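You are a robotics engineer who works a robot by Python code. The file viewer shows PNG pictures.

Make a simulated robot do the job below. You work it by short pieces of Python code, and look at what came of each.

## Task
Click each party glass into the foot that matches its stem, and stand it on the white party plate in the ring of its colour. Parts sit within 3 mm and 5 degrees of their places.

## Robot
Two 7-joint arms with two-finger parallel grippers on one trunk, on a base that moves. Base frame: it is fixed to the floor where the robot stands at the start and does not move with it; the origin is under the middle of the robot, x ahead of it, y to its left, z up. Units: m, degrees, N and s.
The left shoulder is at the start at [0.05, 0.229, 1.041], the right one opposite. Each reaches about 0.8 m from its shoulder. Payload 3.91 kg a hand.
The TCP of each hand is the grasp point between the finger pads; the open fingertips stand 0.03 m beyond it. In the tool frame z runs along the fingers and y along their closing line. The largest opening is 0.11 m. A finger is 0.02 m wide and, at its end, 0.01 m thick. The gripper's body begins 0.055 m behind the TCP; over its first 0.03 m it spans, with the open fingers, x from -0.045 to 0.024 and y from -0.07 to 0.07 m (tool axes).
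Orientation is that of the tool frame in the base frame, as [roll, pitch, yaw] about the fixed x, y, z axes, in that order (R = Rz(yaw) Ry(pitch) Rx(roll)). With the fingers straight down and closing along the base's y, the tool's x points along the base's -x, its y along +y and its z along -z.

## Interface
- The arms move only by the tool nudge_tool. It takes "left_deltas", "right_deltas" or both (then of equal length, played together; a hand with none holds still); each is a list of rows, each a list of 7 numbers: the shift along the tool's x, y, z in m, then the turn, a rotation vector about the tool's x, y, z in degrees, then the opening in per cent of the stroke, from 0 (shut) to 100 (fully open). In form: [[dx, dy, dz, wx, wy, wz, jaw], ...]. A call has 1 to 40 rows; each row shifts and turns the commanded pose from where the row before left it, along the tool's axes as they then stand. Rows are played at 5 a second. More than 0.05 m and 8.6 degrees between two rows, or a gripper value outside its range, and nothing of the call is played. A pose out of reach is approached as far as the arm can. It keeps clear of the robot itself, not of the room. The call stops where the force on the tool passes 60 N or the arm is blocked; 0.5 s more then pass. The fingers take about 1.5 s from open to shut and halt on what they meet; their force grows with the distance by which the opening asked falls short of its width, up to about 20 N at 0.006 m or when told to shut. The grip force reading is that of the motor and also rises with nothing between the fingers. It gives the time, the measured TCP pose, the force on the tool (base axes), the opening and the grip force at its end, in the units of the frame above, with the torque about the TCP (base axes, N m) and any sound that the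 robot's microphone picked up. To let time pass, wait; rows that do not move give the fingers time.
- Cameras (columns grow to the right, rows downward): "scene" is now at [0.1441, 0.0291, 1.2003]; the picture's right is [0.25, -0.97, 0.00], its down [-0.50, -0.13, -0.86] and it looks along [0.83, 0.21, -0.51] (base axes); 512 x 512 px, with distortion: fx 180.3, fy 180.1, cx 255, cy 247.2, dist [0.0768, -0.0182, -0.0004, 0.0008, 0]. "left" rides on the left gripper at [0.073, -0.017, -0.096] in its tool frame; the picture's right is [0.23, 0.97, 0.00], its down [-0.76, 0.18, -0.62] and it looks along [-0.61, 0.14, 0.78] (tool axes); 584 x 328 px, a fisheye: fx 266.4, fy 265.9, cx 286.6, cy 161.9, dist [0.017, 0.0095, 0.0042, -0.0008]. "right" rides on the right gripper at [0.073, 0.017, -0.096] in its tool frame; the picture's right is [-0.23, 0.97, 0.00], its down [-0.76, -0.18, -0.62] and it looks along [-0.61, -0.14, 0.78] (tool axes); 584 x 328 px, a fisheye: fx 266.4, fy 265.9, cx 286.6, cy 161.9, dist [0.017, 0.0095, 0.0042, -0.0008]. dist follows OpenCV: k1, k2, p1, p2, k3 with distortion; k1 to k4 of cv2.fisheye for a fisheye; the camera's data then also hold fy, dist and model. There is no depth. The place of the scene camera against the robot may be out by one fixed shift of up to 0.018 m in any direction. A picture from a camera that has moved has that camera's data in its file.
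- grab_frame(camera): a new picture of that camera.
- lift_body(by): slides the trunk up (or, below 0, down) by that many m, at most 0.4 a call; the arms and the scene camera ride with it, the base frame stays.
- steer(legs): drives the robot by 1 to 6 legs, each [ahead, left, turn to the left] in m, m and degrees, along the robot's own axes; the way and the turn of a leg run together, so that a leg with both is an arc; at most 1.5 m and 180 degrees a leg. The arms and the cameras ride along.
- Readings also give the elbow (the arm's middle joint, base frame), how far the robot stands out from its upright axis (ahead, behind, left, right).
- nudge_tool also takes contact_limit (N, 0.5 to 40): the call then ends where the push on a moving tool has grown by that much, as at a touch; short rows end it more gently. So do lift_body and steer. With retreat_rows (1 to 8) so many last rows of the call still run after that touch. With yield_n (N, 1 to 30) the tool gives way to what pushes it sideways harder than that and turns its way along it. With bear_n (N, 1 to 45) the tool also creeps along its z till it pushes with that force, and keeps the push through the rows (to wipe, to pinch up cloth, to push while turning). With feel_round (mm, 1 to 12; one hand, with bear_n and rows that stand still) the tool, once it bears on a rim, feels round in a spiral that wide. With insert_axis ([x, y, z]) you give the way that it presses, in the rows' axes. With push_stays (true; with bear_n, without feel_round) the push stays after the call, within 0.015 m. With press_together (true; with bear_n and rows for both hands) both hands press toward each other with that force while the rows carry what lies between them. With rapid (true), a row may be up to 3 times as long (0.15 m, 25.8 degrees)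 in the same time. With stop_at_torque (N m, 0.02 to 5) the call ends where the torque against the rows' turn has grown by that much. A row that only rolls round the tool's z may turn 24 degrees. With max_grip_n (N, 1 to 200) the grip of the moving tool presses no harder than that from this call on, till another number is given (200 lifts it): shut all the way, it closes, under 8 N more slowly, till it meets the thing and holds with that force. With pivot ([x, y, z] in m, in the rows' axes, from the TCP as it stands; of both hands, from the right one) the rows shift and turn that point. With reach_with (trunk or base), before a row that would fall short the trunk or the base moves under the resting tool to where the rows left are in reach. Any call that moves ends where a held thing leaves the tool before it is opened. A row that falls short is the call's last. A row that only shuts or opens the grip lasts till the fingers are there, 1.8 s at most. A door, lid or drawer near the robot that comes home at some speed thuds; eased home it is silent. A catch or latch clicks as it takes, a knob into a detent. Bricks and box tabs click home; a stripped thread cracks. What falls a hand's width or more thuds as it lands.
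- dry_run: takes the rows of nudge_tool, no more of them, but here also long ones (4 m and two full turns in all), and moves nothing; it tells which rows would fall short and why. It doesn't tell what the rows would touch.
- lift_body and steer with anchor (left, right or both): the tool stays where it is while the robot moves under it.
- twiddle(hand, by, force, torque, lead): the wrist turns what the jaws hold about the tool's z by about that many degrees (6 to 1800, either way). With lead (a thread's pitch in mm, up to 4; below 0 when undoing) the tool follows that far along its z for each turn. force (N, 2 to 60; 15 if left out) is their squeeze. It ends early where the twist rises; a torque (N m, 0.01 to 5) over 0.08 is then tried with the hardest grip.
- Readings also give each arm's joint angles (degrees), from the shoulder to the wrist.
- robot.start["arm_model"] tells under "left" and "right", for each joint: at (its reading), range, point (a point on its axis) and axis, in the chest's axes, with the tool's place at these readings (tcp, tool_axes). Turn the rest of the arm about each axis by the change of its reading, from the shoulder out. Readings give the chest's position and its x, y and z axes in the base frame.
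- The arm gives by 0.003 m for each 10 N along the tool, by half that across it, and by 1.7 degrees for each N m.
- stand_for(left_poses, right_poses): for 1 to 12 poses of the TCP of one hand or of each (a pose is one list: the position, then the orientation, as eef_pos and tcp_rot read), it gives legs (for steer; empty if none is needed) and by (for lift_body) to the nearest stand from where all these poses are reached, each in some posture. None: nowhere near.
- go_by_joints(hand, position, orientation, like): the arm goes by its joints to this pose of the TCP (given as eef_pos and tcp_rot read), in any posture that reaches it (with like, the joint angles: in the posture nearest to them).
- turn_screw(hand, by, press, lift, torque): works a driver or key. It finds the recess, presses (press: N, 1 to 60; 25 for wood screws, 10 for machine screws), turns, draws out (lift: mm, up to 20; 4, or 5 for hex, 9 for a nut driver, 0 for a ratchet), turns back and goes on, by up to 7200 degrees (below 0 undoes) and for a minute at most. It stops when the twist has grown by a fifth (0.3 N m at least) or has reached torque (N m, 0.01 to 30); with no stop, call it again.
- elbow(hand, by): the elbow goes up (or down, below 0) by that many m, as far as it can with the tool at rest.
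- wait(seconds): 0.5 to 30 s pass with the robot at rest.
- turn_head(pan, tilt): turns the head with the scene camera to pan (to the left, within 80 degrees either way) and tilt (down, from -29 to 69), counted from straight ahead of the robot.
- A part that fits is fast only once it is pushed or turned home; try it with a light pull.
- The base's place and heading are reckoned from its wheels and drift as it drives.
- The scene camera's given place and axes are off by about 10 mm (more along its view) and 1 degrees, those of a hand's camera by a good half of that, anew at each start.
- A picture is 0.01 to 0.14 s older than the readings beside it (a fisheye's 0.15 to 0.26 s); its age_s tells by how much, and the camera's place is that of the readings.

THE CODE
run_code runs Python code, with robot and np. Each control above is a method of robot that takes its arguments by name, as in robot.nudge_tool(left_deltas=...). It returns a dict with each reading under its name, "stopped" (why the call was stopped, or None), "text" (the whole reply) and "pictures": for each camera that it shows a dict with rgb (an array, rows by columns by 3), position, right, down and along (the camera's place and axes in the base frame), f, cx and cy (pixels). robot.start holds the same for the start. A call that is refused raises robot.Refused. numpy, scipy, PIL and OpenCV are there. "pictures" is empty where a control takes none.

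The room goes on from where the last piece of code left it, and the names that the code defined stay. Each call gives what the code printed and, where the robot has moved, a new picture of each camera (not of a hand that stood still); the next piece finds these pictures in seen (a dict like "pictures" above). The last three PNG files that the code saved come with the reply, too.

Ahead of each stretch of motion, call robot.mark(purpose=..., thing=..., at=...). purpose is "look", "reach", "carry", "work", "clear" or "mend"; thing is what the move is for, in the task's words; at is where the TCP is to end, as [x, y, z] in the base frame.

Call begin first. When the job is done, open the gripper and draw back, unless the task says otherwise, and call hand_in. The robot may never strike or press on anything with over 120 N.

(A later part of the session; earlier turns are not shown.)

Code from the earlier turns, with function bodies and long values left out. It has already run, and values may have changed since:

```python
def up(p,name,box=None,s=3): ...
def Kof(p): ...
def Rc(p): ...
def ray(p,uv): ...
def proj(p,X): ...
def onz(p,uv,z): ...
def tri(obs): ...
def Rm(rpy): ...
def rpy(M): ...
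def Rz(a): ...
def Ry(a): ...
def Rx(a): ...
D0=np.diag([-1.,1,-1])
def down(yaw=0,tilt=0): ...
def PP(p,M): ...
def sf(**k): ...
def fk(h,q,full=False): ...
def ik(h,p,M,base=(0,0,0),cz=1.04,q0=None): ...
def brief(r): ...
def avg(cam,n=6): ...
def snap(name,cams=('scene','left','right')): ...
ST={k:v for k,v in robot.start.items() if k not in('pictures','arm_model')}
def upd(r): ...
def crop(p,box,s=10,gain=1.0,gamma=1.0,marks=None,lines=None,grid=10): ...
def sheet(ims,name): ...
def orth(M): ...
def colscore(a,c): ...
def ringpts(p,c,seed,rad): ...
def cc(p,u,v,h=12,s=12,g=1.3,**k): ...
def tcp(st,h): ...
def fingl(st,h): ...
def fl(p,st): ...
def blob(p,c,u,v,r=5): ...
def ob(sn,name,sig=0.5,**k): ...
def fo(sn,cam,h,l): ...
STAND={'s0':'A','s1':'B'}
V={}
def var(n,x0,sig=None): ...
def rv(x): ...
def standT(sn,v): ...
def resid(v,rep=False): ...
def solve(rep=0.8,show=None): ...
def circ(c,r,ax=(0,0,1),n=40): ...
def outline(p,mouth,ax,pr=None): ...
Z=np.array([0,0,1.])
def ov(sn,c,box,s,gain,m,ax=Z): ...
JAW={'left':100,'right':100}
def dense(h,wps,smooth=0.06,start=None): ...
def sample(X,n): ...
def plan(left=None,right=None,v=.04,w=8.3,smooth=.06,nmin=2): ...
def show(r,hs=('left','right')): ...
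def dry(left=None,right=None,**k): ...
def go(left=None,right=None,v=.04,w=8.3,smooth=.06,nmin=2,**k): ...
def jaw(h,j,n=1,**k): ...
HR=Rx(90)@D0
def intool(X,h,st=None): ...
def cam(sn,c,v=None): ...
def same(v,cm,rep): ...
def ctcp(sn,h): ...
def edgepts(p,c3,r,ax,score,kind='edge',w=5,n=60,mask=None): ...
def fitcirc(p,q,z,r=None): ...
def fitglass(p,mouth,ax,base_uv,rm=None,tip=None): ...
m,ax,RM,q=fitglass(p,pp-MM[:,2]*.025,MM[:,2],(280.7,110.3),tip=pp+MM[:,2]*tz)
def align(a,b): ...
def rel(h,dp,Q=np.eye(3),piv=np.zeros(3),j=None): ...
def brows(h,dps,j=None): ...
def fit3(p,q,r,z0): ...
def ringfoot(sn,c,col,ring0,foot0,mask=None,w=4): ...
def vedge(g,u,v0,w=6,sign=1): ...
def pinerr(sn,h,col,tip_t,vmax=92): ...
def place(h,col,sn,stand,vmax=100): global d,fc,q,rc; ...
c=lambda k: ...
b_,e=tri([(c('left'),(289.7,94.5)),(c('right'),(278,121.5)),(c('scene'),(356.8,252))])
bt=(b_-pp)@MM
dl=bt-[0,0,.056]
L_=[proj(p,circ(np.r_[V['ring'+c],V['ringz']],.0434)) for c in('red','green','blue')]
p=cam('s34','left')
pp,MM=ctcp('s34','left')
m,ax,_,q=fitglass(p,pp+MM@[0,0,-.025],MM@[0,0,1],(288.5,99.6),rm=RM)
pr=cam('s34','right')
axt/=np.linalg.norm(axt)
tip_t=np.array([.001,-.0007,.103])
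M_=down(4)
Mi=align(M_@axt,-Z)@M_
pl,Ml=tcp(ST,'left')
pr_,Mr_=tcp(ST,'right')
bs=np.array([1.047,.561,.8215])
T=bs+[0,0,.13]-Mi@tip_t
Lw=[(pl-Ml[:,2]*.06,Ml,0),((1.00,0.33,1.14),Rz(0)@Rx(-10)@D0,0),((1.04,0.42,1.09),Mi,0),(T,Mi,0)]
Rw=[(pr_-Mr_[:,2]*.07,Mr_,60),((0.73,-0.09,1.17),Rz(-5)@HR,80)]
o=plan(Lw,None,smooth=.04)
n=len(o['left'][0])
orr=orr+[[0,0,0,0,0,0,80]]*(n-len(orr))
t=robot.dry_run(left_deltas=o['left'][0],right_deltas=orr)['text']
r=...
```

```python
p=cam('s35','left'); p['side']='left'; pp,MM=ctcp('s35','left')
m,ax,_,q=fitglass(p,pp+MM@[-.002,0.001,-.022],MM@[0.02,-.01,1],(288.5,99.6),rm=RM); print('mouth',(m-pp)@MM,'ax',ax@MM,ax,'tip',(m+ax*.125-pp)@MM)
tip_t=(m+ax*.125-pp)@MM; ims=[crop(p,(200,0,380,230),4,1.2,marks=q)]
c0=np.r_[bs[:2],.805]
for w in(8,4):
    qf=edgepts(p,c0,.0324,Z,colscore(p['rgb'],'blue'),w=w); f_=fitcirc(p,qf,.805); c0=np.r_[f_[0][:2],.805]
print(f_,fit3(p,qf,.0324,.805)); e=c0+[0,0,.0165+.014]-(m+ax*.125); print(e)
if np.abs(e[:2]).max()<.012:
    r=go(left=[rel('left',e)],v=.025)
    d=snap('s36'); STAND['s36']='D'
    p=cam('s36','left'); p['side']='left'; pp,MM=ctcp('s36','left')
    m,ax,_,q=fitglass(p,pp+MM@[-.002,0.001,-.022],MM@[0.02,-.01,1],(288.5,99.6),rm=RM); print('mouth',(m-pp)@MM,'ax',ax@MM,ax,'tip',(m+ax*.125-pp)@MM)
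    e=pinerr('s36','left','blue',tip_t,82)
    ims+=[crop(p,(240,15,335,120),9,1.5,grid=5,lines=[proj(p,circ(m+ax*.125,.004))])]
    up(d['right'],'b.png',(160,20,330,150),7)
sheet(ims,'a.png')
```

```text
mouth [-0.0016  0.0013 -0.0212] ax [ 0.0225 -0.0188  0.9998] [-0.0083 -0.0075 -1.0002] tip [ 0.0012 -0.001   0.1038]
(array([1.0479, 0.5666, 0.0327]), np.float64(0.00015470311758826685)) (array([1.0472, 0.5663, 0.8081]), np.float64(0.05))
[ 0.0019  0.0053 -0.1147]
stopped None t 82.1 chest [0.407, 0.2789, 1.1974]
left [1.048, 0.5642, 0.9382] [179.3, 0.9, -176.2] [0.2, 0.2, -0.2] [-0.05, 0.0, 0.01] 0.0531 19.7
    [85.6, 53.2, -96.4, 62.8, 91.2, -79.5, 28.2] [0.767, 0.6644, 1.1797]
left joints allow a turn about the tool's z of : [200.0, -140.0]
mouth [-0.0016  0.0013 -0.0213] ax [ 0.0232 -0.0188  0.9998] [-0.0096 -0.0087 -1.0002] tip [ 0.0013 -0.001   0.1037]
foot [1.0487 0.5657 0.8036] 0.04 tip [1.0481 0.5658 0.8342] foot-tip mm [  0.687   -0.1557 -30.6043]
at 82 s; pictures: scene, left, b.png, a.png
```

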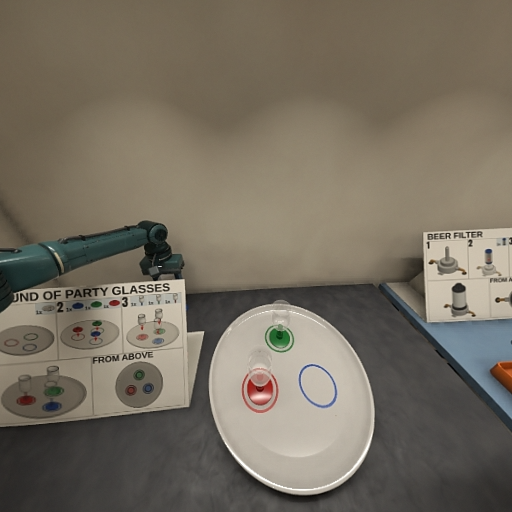

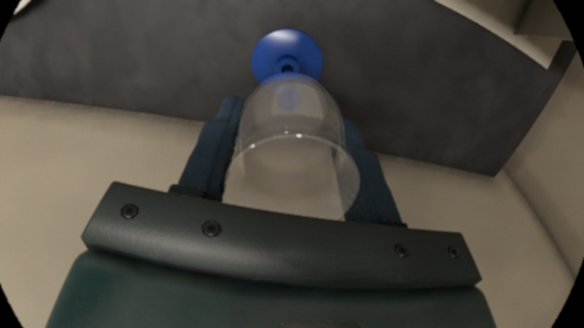

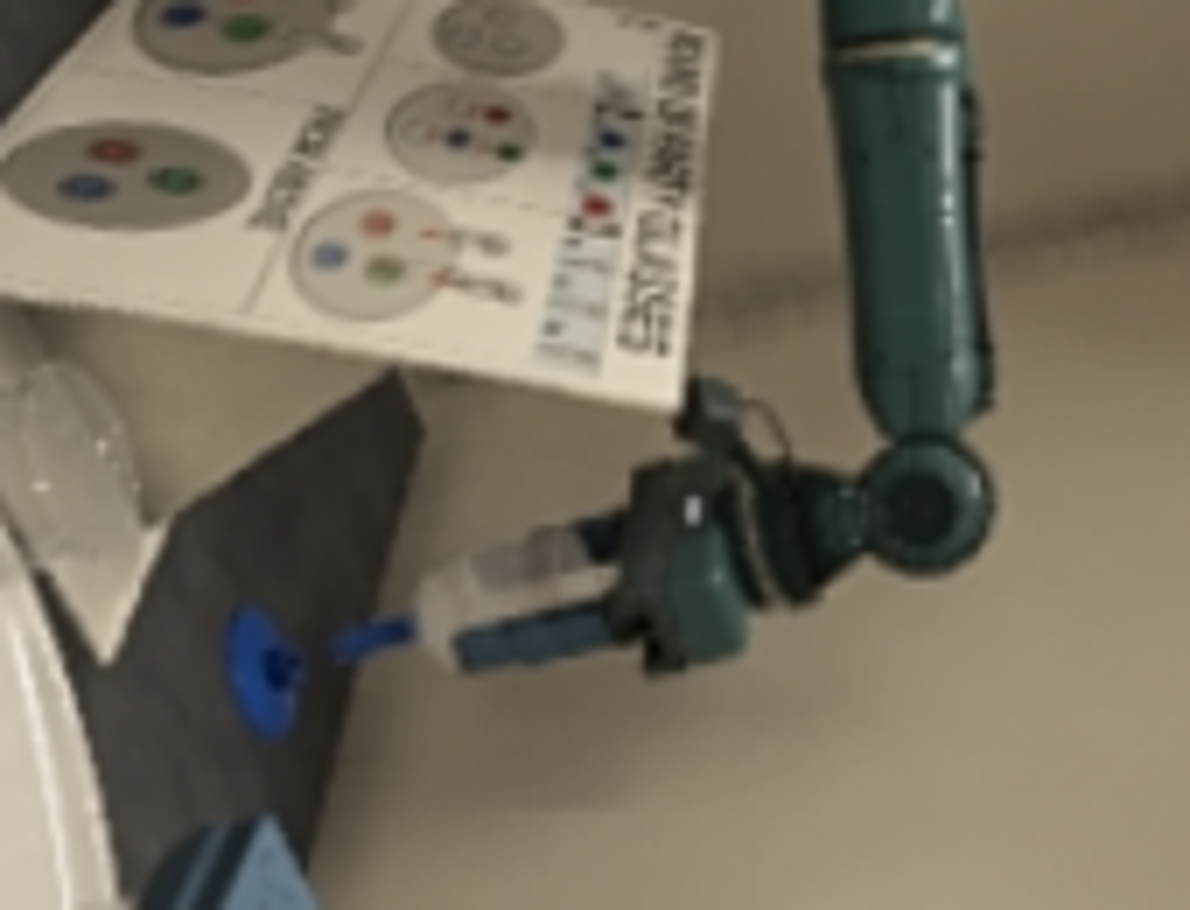

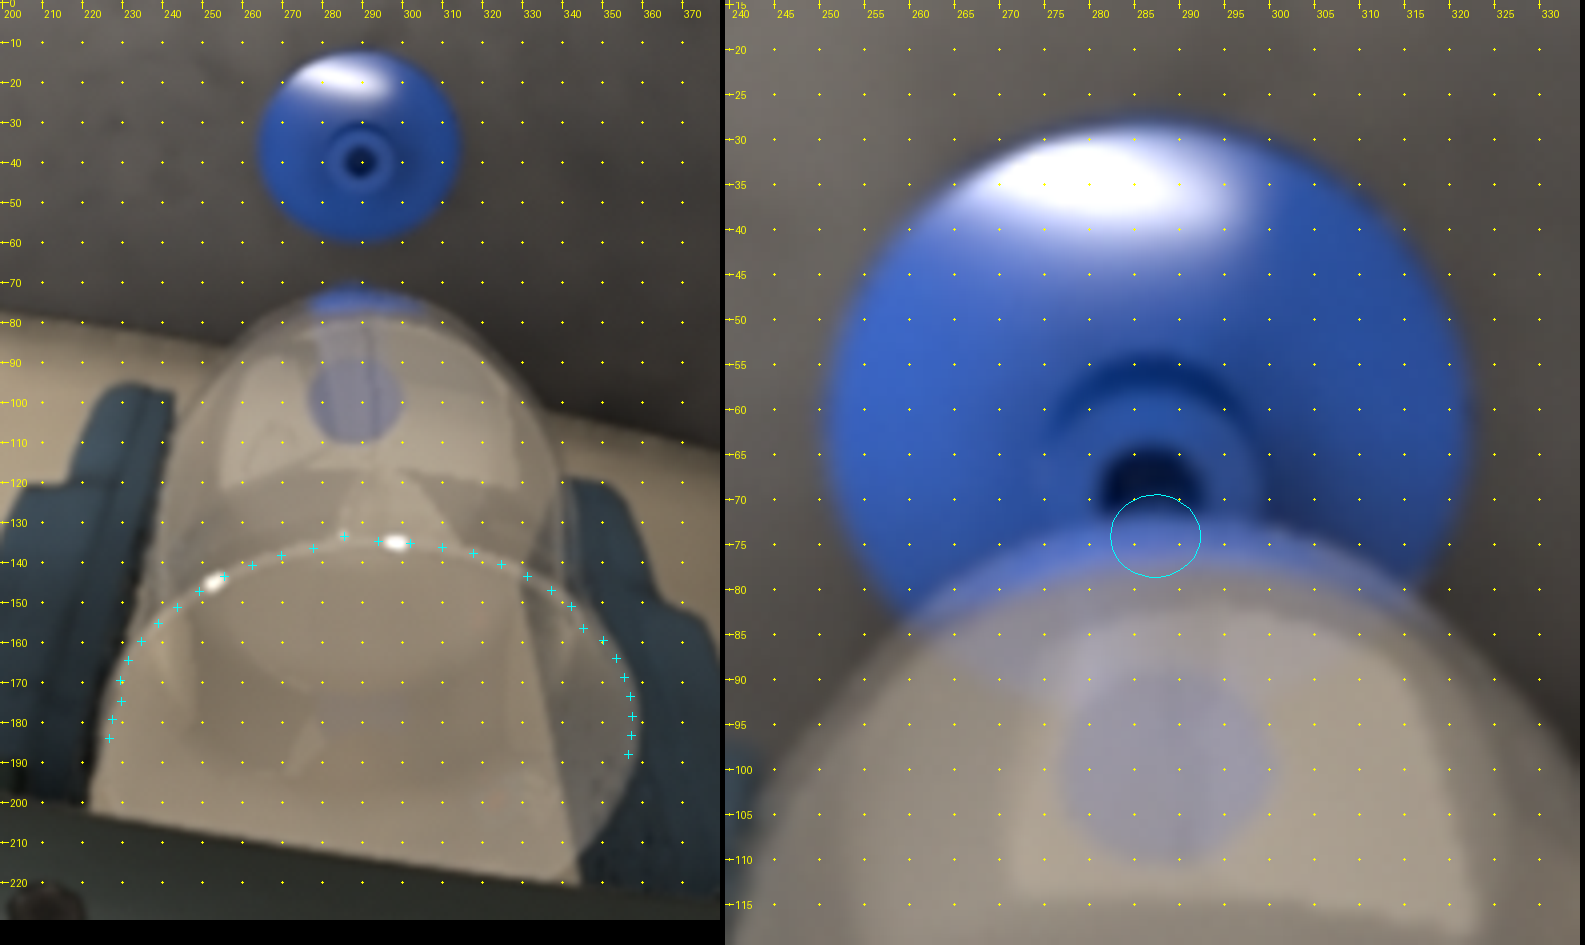

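```python
robot.mark(purpose='work',thing='blue party glass into the blue foot',at=[1.048,0.565,0.913])
r=upd(robot.nudge_tool(left_deltas=brows('left',[(.0004,-.0001,-.005),(0,0,-.004),(0,0,-.002)]))); show(r,['left'])
d=snap('s37'); STAND['s37']='D'; e=pinerr('s37','left','blue',tip_t,83)
ims=[crop(d['left'],(262,50,312,115),10,1.6,grid=5)]
if np.abs(e[:2]).max()<.0014:
    r=upd(robot.nudge_tool(left_deltas=brows('left',[(e[0]*.8,e[1]*.8,-.0005)]+[(0,0,-.002)]*6),contact_limit=5)); show(r,['left'])
    d=snap('s38'); STAND['s38']='D'; e=pinerr('s38','left','blue',tip_t,84)
    ims+=[crop(d['left'],(262,50,312,115),10,1.6,grid=5),crop(d['right'],(185,95,230,135),12,1.8)]
sheet(ims,'a.png')
```

```text
stopped None t 83.0 chest [0.4069, 0.279, 1.1975]
left [1.0484, 0.5647, 0.9286] [179.3, 0.9, -176.0] [0.5, -0.3, 0.0] [-0.01, 0.02, -0.03] 0.0531 20.7
    [84.3, 52.8, -96.3, 62.1, 91.1, -78.4, 28.0] [0.7669, 0.6659, 1.1747]
left joints allow a turn about the tool's z of : [200.0, -140.0]
foot [1.0486 0.5658 0.8045] 0.17 tip [1.0489 0.5658 0.8241] foot-tip mm [ -0.2708  -0.039  -19.6505]
stopped None t 84.8 chest [0.4069, 0.2789, 1.1975]
left [1.0499, 0.5652, 0.9153] [179.5, 0.7, -176.1] [0.2, 0.2, 0.2] [0.0, -0.02, -0.02] 0.0531 19.8
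    [82.7, 52.2, -96.2, 60.9, 90.9, -77.0, 27.5] [0.7702, 0.6642, 1.1687]
left joints allow a turn about the tool's z of : [200.0, -140.0]
foot [1.0484 0.5652 0.8036] 0.15 tip [1.0494 0.5654 0.8107] foot-tip mm [-0.989  -0.2133 -7.173 ]
at 85 s; pictures: scene, left, a.png
```

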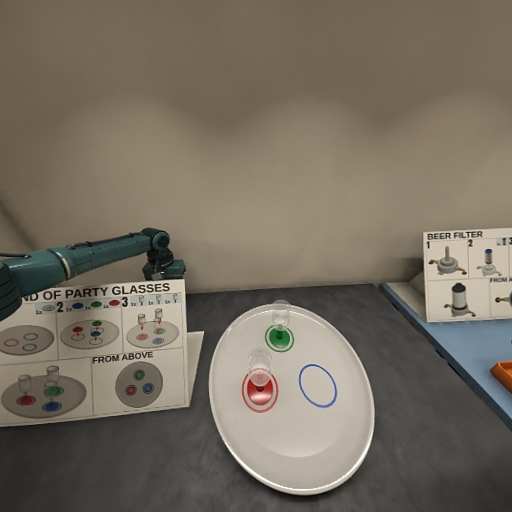

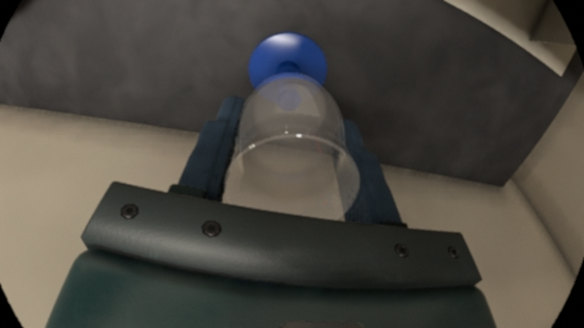

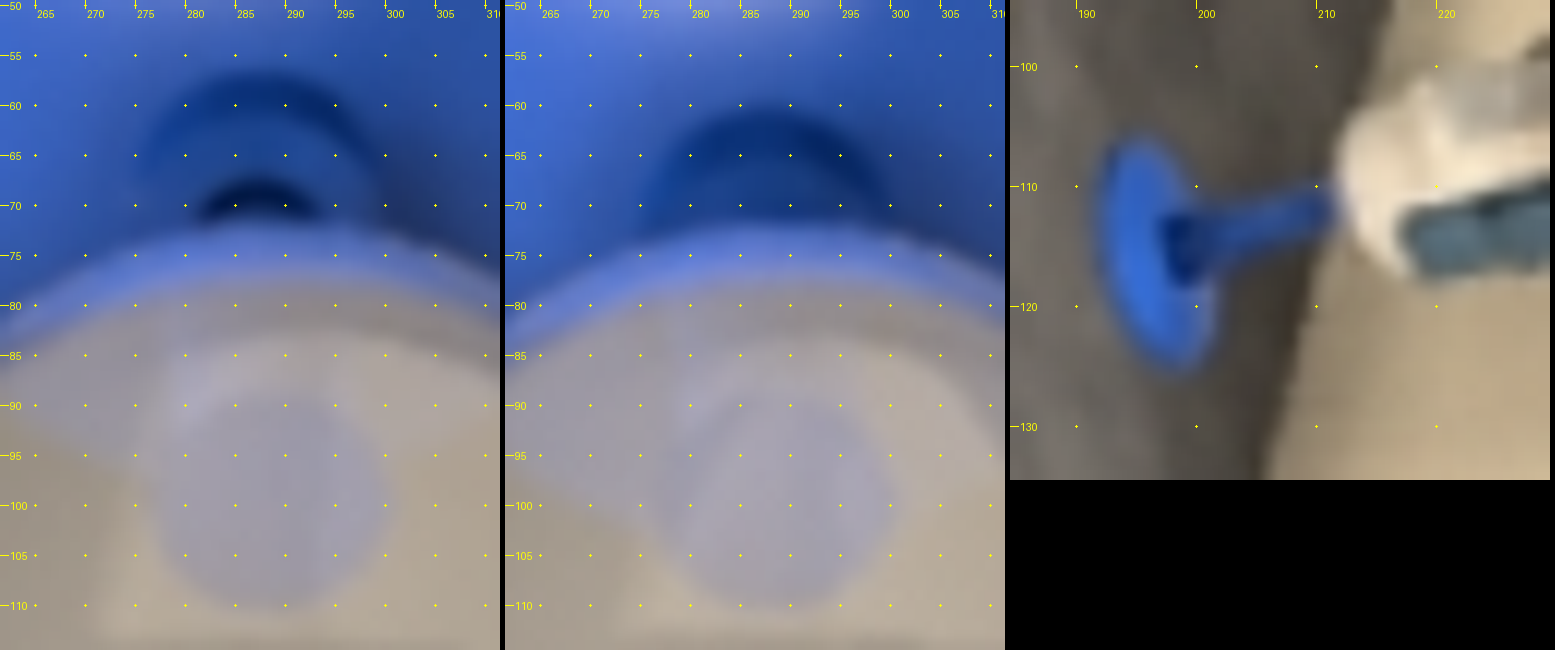

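```python
r=upd(robot.nudge_tool(left_deltas=brows('left',[(0,0,-.001)]*8),contact_limit=16)); show(r,['left'])
d=snap('s39',('left',)); STAND['s39']='D'; e=pinerr('s39','left','blue',tip_t,84)
if 'snap' in str(r.get('heard')):
    pp,MM=ctcp('s39','left'); foot_t=tip_t+e@MM
    robot.mark(purpose='carry',thing='blue party glass with its foot',at=[0.815,0.114,0.92])
    r=go(left=[rel('left',(0,0,.035))],nmin=4)
    d=snap('s40'); STAND['s40']='D'
    p=cam('s40','left'); pp,MM=ctcp('s40','left'); f0=pp+MM@foot_t
    qf=edgepts(p,f0,.0324,Z,colscore(p['rgb'],'blue'),w=7,mask=lambda q:q[1]<84); f1,e1=fit3(p,qf,.0324,f0[2]); print('foot shift in hand',f1-f0,e1)
    if np.abs(f1-f0).max()<.003:
        p_,M_=tcp(ST,'left'); M2=Rz(-22)@M_; T=np.r_[V['ringblue']+[.001,0],.81+.012]-M2@foot_t
        Lw=[((p_[0],p_[1],1.07),M_,0),((1.03,.36,1.115),M_,0),((T[0],T[1],1.115),M2,0),((T[0],T[1],1.03),M2,0)]
        if 'every row' in dry(left=Lw+[(T,M2,0)],smooth=.04)['text']:
            r=go(left=Lw,smooth=.04); d=snap('s41'); STAND['s41']='D'
            up(d['right'],'a.png',None,2.5)
```

```text
stopped None t 86.7 chest [0.407, 0.279, 1.1982]
left [1.0481, 0.5657, 0.9116] [179.6, 0.7, -176.1] [-0.8, 0.2, 7.4] [-0.05, 0.16, -0.01] 0.0531 20.1
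    [82.1, 51.8, -96.0, 60.1, 91.0, -76.6, 27.1] [0.7696, 0.6578, 1.1688]
left joints allow a turn about the tool's z of : [200.0, -140.0]
heard : snap
foot [1.0482 0.5647 0.8047] 0.05 tip [1.0495 0.5649 0.8068] foot-tip mm [-1.2844 -0.2413 -2.0918]
stopped None t 88.0 chest [0.408, 0.2793, 1.1977]
left [1.0496, 0.5652, 0.9416] [179.5, 0.7, -176.1] [-0.1, 0.4, 0.0] [0.0, 0.03, -0.01] 0.0531 19.3
    [85.1, 53.1, -94.7, 62.4, 90.5, -80.5, 28.0] [0.7699, 0.6661, 1.1793]
left joints allow a turn about the tool's z of : [200.0, -140.0]
foot shift in hand [-0.0003  0.      0.0003] 0.11
24 rows: every row is in reach
stopped None t 92.7 chest [0.4081, 0.2779, 1.199]
left [0.8147, 0.1155, 1.0302] [179.4, 0.6, 162.0] [-0.2, 0.2, 0.2] [-0.04, -0.01, 0.0] 0.0531 19.6
    [95.1, 4.7, -92.5, 84.4, 94.5, -88.9, 76.2] [0.8164, 0.4178, 1.2253]
left joints allow a turn about the tool's z of : [240.0, -120.0]
at 93 s; pictures: scene, left, a.png
```

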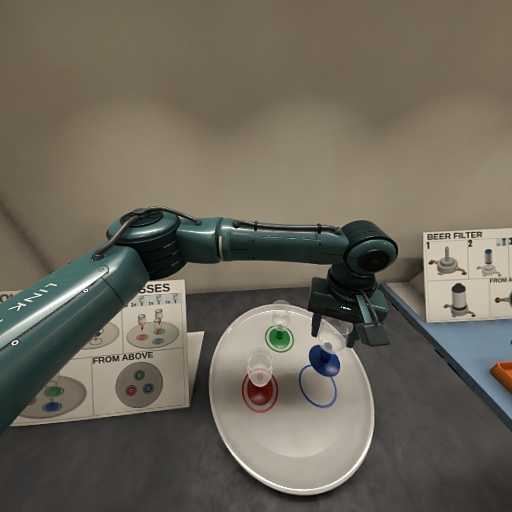

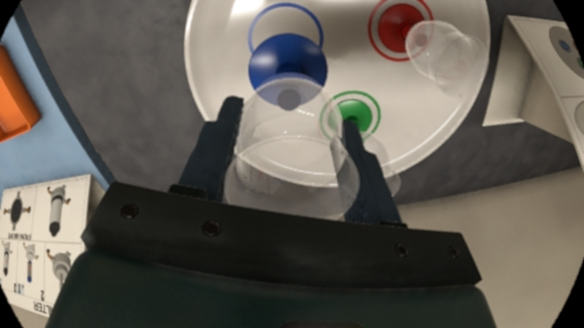

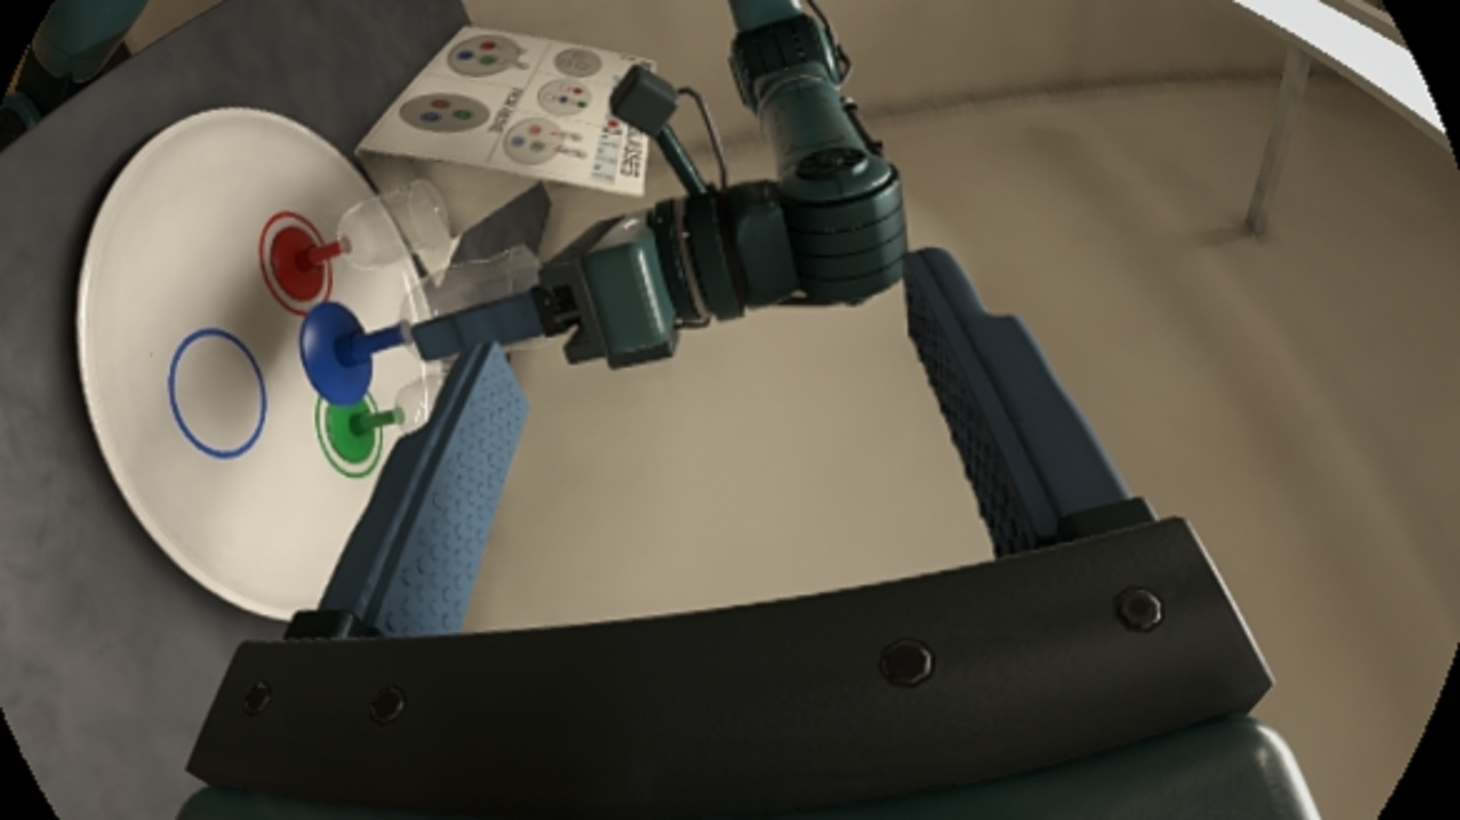

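```python
pp,MM=ctcp('s41','left'); f0=pp+MM@foot_t
r=go(left=[rel('left',np.r_[V['ringblue']+[.001,0.001],.81+.013]-f0)],v=.025)
d=snap('s42'); STAND['s42']='D'
pp,MM=ctcp('s42','left'); f0=pp+MM@foot_t; print(f0)
rc,fc,q=ringfoot('s42','left','blue',np.r_[f0[:2],.806],f0,mask=lambda q:q[1]<88)
sheet([crop(d['left'],(220,5,355,135),7,1.1,marks=q),crop(d['right'],(55,115,145,195),10,1.3)],'a.png')
```

```text
stopped None t 94.5 chest [0.4081, 0.278, 1.1988]
left [0.8158, 0.113, 0.9274] [179.4, 0.7, 162.0] [0.3, -0.1, -0.1] [-0.02, 0.01, -0.03] 0.0531 19.3
    [85.8, 3.1, -99.9, 81.7, 86.5, -79.9, 76.0] [0.8093, 0.4043, 1.172]
left joints allow a turn about the tool's z of : [240.0, -100.0]
[0.8149 0.1132 0.8211]
ring [0.8165 0.1152 0.8039] 0.002 0.13 foot [0.8159 0.1134 0.8178] 0.19 ring-foot mm [  0.5619   1.7917 -13.9448]
at 94 s; pictures: scene, left, a.png
```

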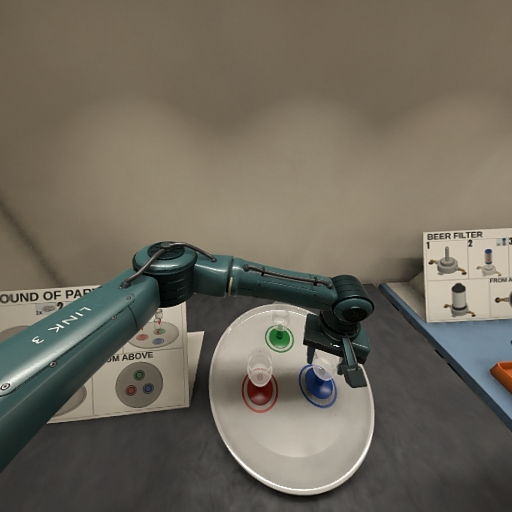

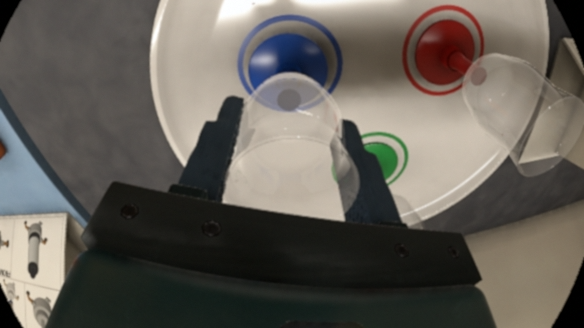

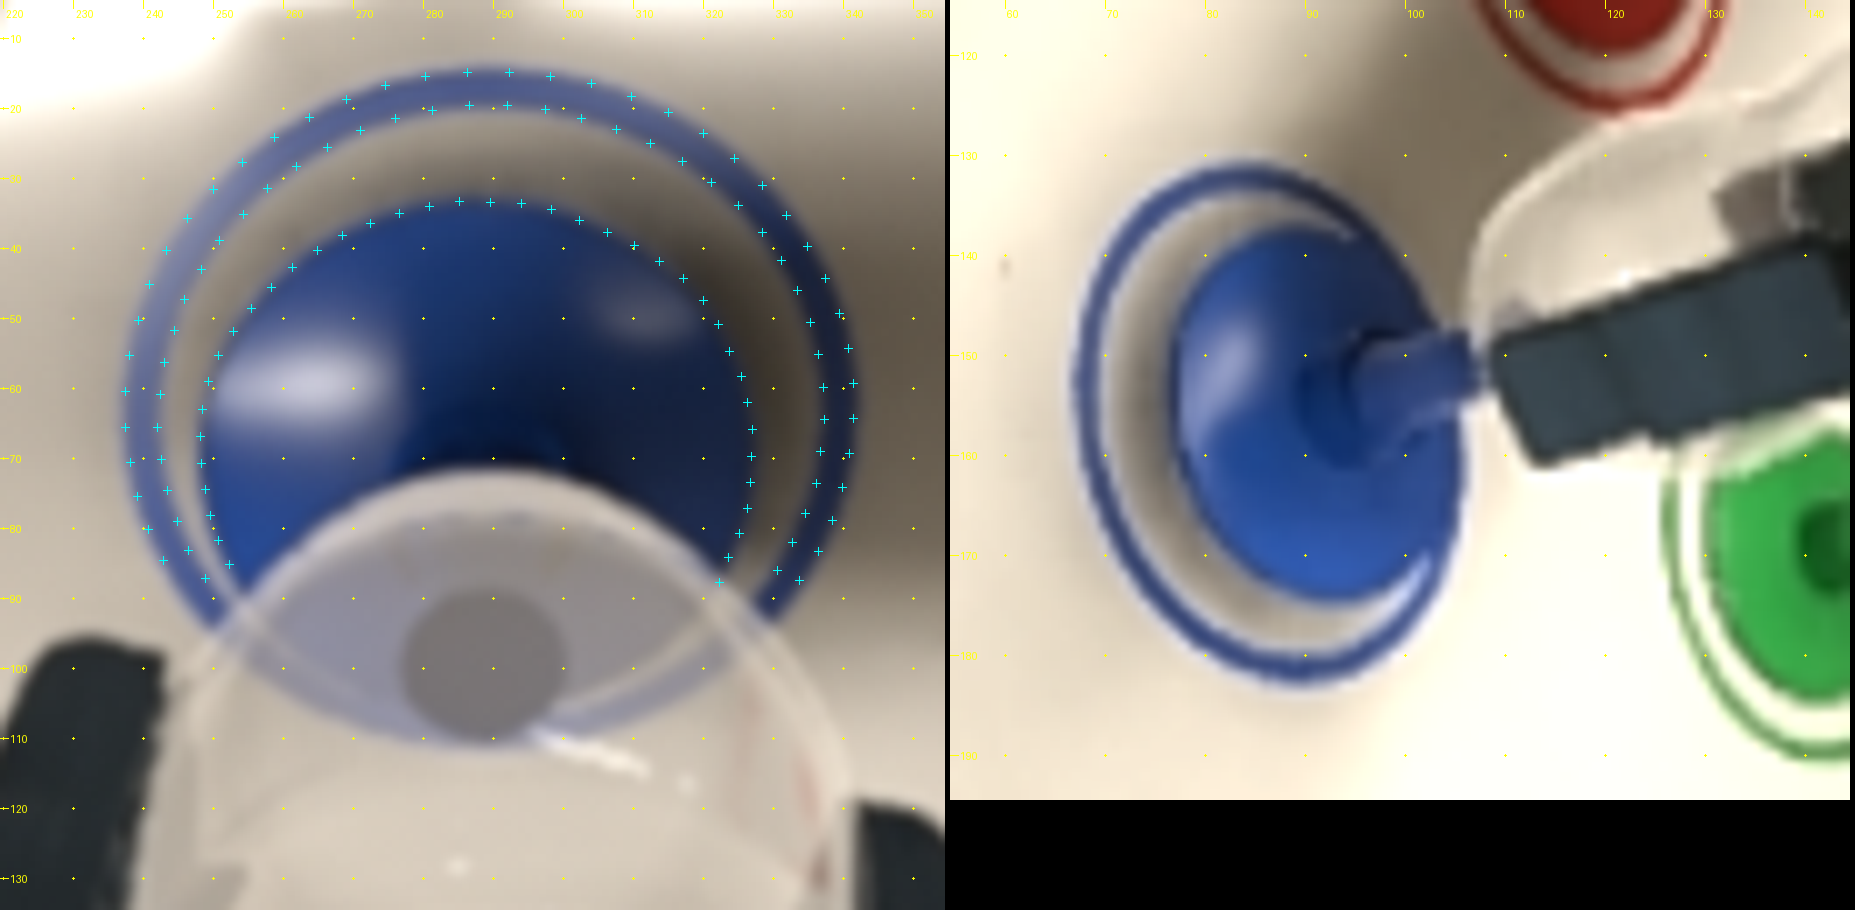

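```python
ok=place('left','blue','s43','D',88); print(ok)
def concentric(sn,c,col,mask=None):
    p=cam(sn,c); a=np.asarray(p['rgb'],float); g=-a.mean(2); rc=np.r_[V['ring'+col],.8065]
    for w in(5,3):
        qr=edgepts(p,rc,.0434,Z,g,'ridge',w,mask=mask); fr=fitcirc(p,qr,rc[2]); rc[:2]=fr[0][:2]
    fc=rc+[0,0,.001]
    for w in(3,2.5):
        qf=edgepts(p,fc,.0324,Z,g,'edge',w,mask=mask); ff=fitcirc(p,qf,fc[2]); fc[:2]=ff[0][:2]
    print(sn,c,col,'foot-ring mm',((fc-rc)[:2]*1000).round(1),'r',fr[0][2].round(4),ff[0][2].round(4)); return np.vstack([qr,qf])
sn=d['name']; q2=concentric(sn,'right','blue')
sheet([crop(d['left'],(220,5,355,135),7,1.1,marks=q),crop(d['right'],(55,115,145,195),10,1.2,marks=q2)],'a.png')
```

```text
stopped None t 95.3 chest [0.4081, 0.2779, 1.1988]
left [0.8157, 0.1144, 0.9206] [179.4, 0.6, 162.0] [0.2, -0.6, -0.7] [0.0, 0.0, 0.03] 0.0531 20.5
    [85.2, 3.3, -100.3, 81.6, 85.9, -79.4, 75.8] [0.813, 0.4056, 1.169]
left joints allow a turn about the tool's z of : [240.0, -100.0]
ring [0.816  0.1153 0.804 ] 0.002 0.16 foot [0.816  0.1159 0.8109] 0.16 ring-foot mm [-0.0418 -0.6    -6.8387]
stopped stopped in row 7 (left hand): the force on the tool changed by as much as was asked; the commanded pose now lies on the row's line, as far along as the tool got t 97.2 chest [0.408, 0.278, 1.1987]
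left [0.8163, 0.1134, 0.9175] [179.4, 0.6, 162.0] [0.0, 0.0, 0.7] [-0.04, 0.06, 0.0] 0.0531 20.0
    [84.8, 3.1, -100.3, 81.2, 85.7, -79.2, 75.7] [0.8131, 0.4077, 1.1692]
left joints allow a turn about the tool's z of : [240.0, -100.0]
stopped in row 7 (left hand) : the force on the tool changed by as much as was asked; the commanded pose now lies on the row's line, as far along as the tool got
ring [0.8159 0.1154 0.8062] 0.002 0.16 foot [0.8158 0.1144 0.8083] 0.17 ring-foot mm [ 0.0606  0.9994 -2.1537]
True
s43b right blue foot-ring mm [ 0.3 -0.9] r 0.0431 0.0334
at 97 s; pictures: scene, left, a.png
```

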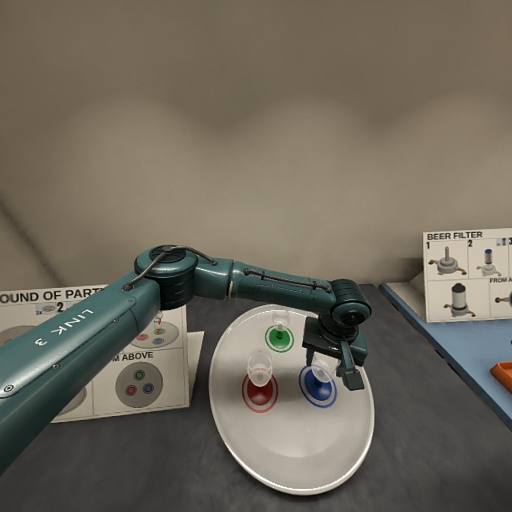

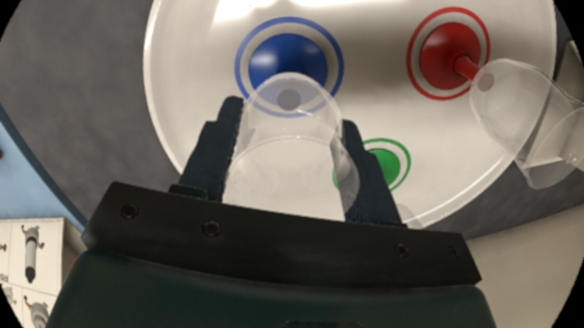

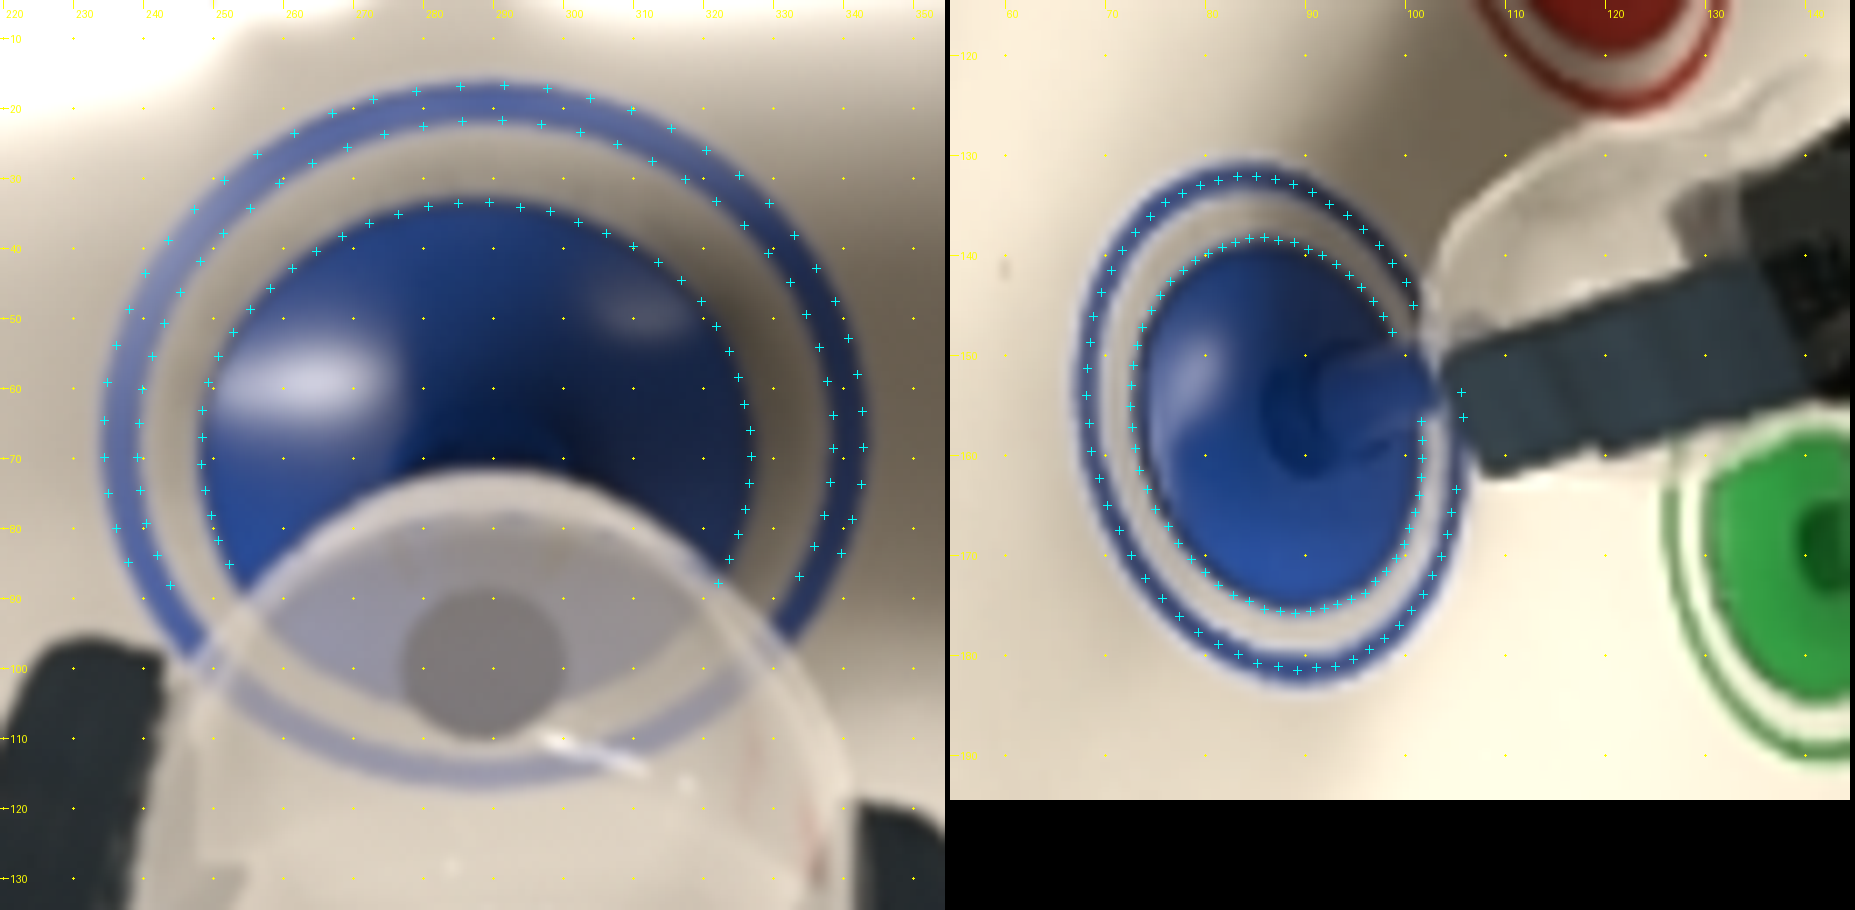

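```python
p_,M_=tcp(ST,'left'); end=np.array([0.745,0.20,1.12])
Lw=[(p_+[0,0,.12],M_,85),(end,M_,100)]
robot.mark(purpose='clear',thing='blue party glass',at=[float(x) for x in end])
jaw('left',80)
if 'every row' in dry(left=Lw,smooth=.05,v=.03)['text']:
    go(left=Lw,smooth=.05,v=.03)
d=snap('s44'); STAND['s44']='D'
for c in('scene','left','right'):
    for col in('red','green','blue'):
        try: concentric('s44',c,col)
        except Exception as ex: print(c,col,ex)
def allov(c):
    p=cam('s44',c); return [outline(p,np.r_[V['ring'+col]+[.0015,0],.941],-Z)[1] for col in('red','green','blue')]
sheet([crop(d['right'],(50,55,215,205),7,1.2,grid=50)],'a.png')
sheet([crop(d['scene'],(225,290,365,425),7,1.1,grid=50,lines=allov('scene'))],'b.png')
up(d['left'],'c.png',(110,0,440,190),4)
```

```text
stopped None t 98.2 chest [0.408, 0.2779, 1.1988]
left [0.8164, 0.1135, 0.9175] [179.4, 0.6, 162.0] [-0.7, 1.2, 0.3] [0.03, 0.01, 0.01] 0.0881 0.0
    [84.8, 3.1, -100.3, 81.2, 85.7, -79.2, 75.7] [0.8131, 0.4077, 1.1692]
left_mean force : [-0.12, -0.01, 0.17]
right_mean force : [0.01, 0.08, -0.2]
left joints allow a turn about the tool's z of : [240.0, -100.0]
12 rows: every row is in reach
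stopped None t 101.0 chest [0.4081, 0.278, 1.1992]
left [0.7439, 0.2011, 1.1205] [179.6, 0.6, 162.0] [-0.3, -0.5, -0.1] [-0.01, 0.0, 0.0] 0.1074 0.1
    [103.3, 18.3, -82.5, 110.1, 105.2, -96.8, 90.1] [0.8157, 0.4902, 1.2708]
left joints allow a turn about the tool's z of : [260.0, -120.0]
s44 scene red foot-ring mm [ 0.  -0.4] r 0.0434 0.0335
s44 scene green foot-ring mm [-1.  -0.3] r 0.0433 0.0331
s44 scene blue foot-ring mm [ 0.2 -0.8] r 0.0434 0.0335
s44 left red foot-ring mm [ 0.2 -0.6] r 0.0432 0.0327
s44 left green foot-ring mm [-0.6 -0.4] r 0.0431 0.0327
s44 left blue foot-ring mm [ 0.1 -1. ] r 0.0431 0.0328
s44 right red foot-ring mm [-0.  -0.7] r 0.0431 0.0332
s44 right green foot-ring mm [-0.7 -0.7] r 0.043 0.0332
s44 right blue foot-ring mm [ 0.2 -1.2] r 0.0432 0.0332
at 101 s; pictures: scene, left, a.png, b.png, c.png
```

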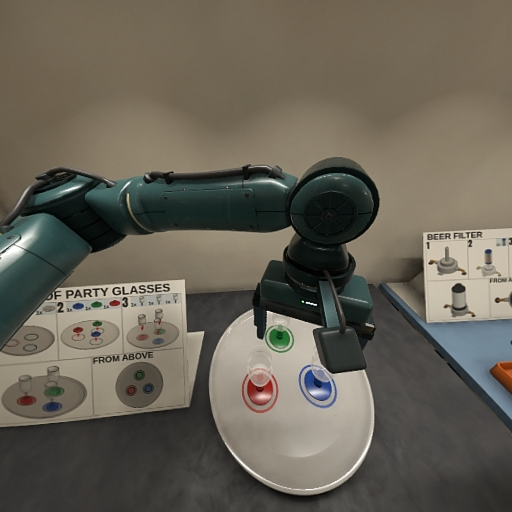

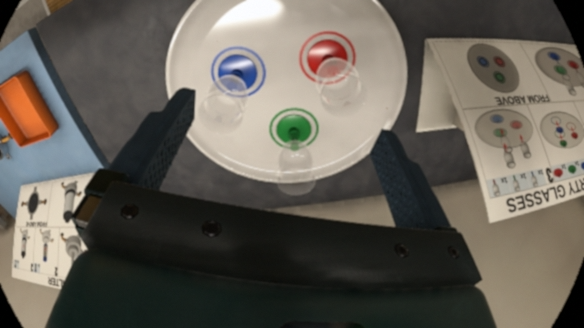

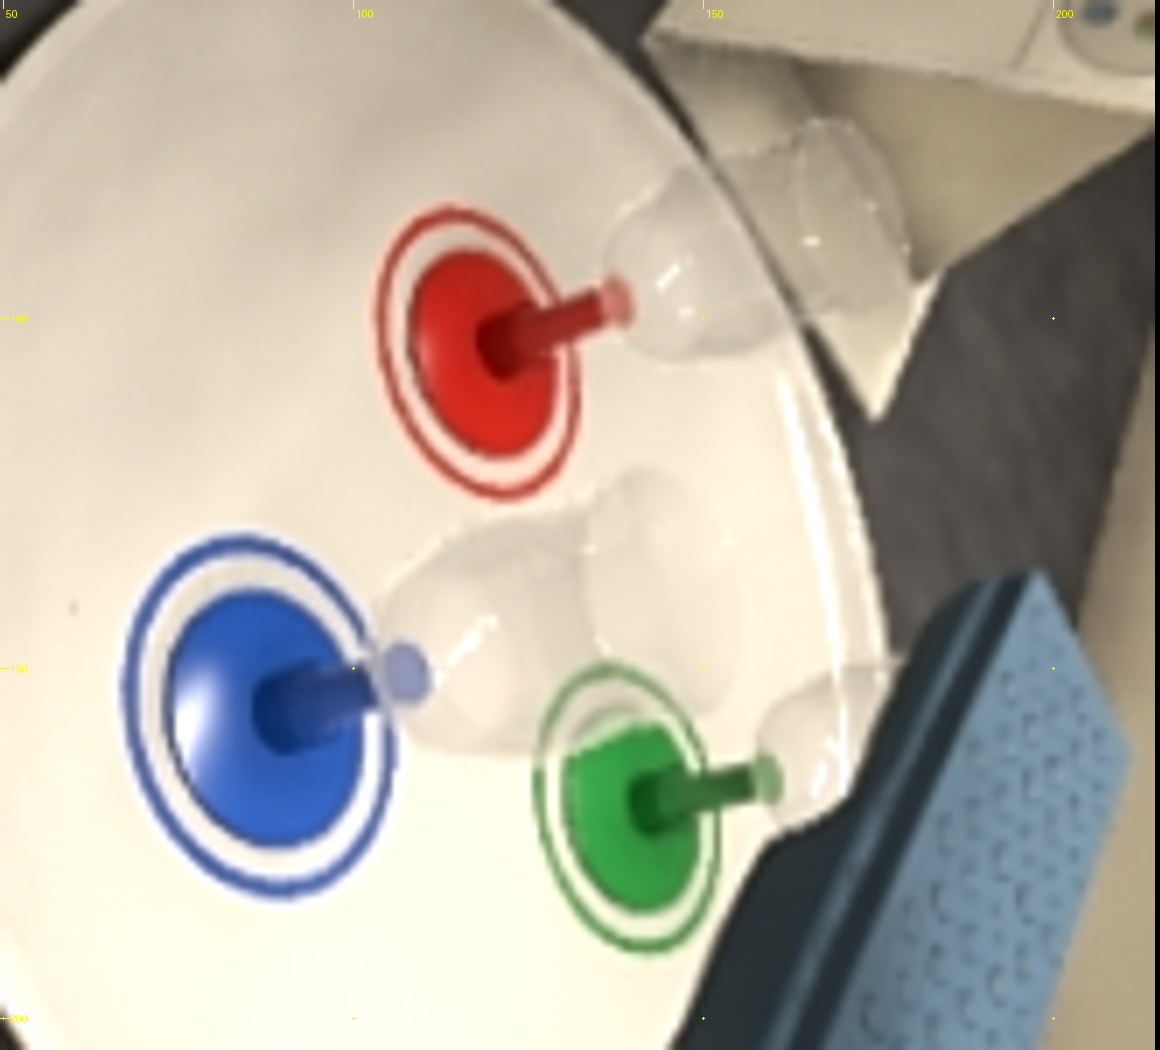

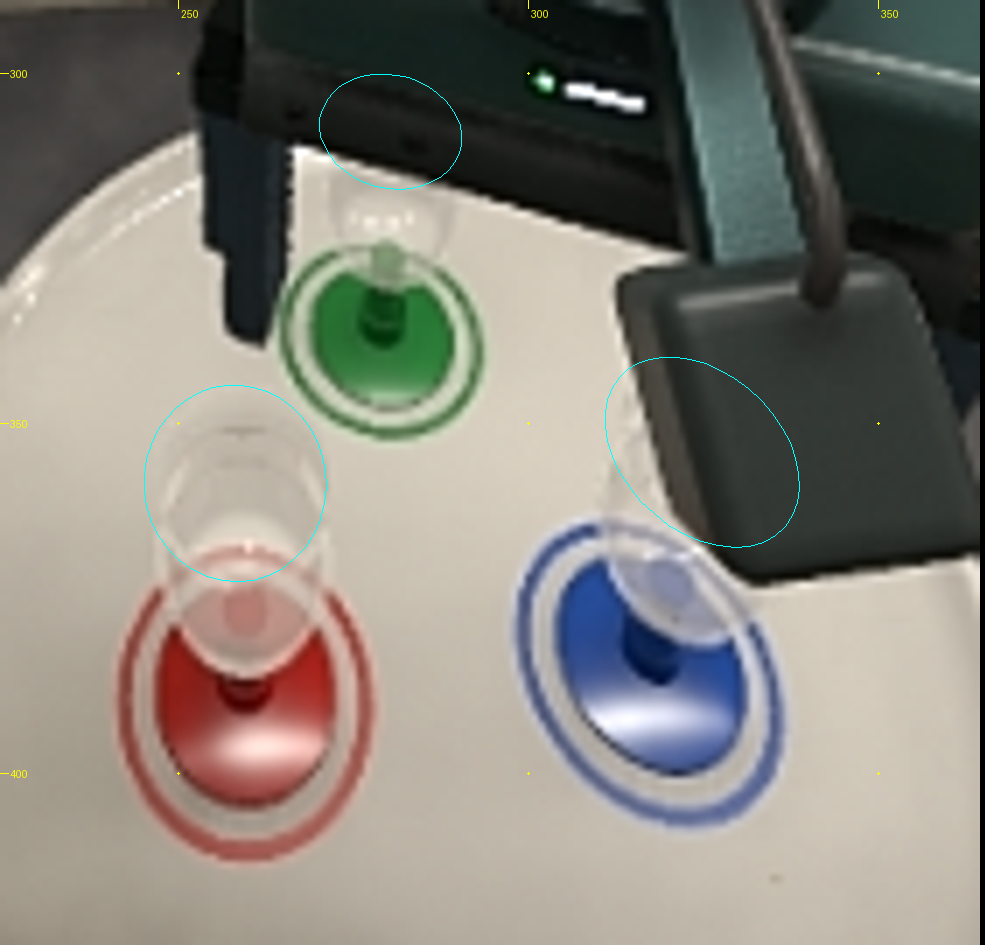

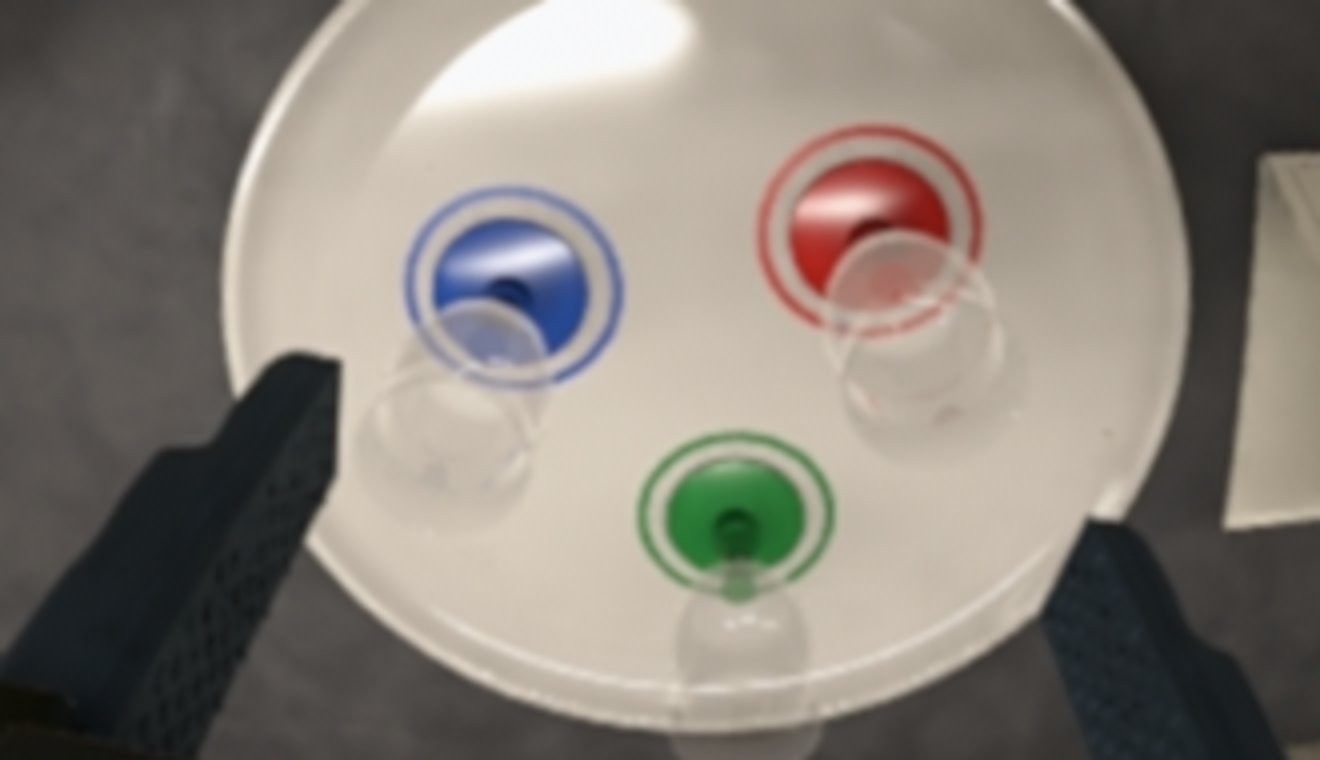

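```python
for col,ur,us in [('red',(137.4,97.7),(259.3,376.8)),('blue',(107.2,150.8),(320.5,372.8)),('green',(159.0,165.6),(279.6,326.3))]:
    obs=[]
    for c,uv in(('right',ur),('scene',us)):
        p=cam('s44',c); g=-np.asarray(p['rgb'],float).mean(2); fc=np.r_[V['ring'+col]+[.0015,0],.8075]
        rc=fc.copy()
        for w in(5,3): rc[:2]=fitcirc(p,edgepts(p,rc,.0434,Z,g,'ridge',w),rc[2])[0][:2]
        fc=rc.copy()
        for w in(3,2.5): fc[:2]=fitcirc(p,edgepts(p,fc,.0324,Z,g,'edge',w),fc[2])[0][:2]
        p['position']=p['position']-fc; obs.append((p,np.array(uv)))
    X,e=tri(obs); print(col,'stem top over foot, mm',(X*1000).round(1),'lean deg',np.degrees(np.hypot(*X[:2])/X[2]).round(1),e)
```

```text
red stem top over foot, mm [ 0.6  0.5 52.5] lean deg 0.9 [array([0.1, 0.1]), array([-0. ,  0.1])]
blue stem top over foot, mm [-0.1 -0.3 53.2] lean deg 0.4 [array([0.1, 0.1]), array([0. , 0.1])]
green stem top over foot, mm [ 0.9  0.5 53.2] lean deg 1.1 [array([0.2, 0.1]), array([-0. ,  0.1])]
at 101 s; pictures: none, as the robot has not moved
```

Request:
hand_in()

```text
Handed in.
```

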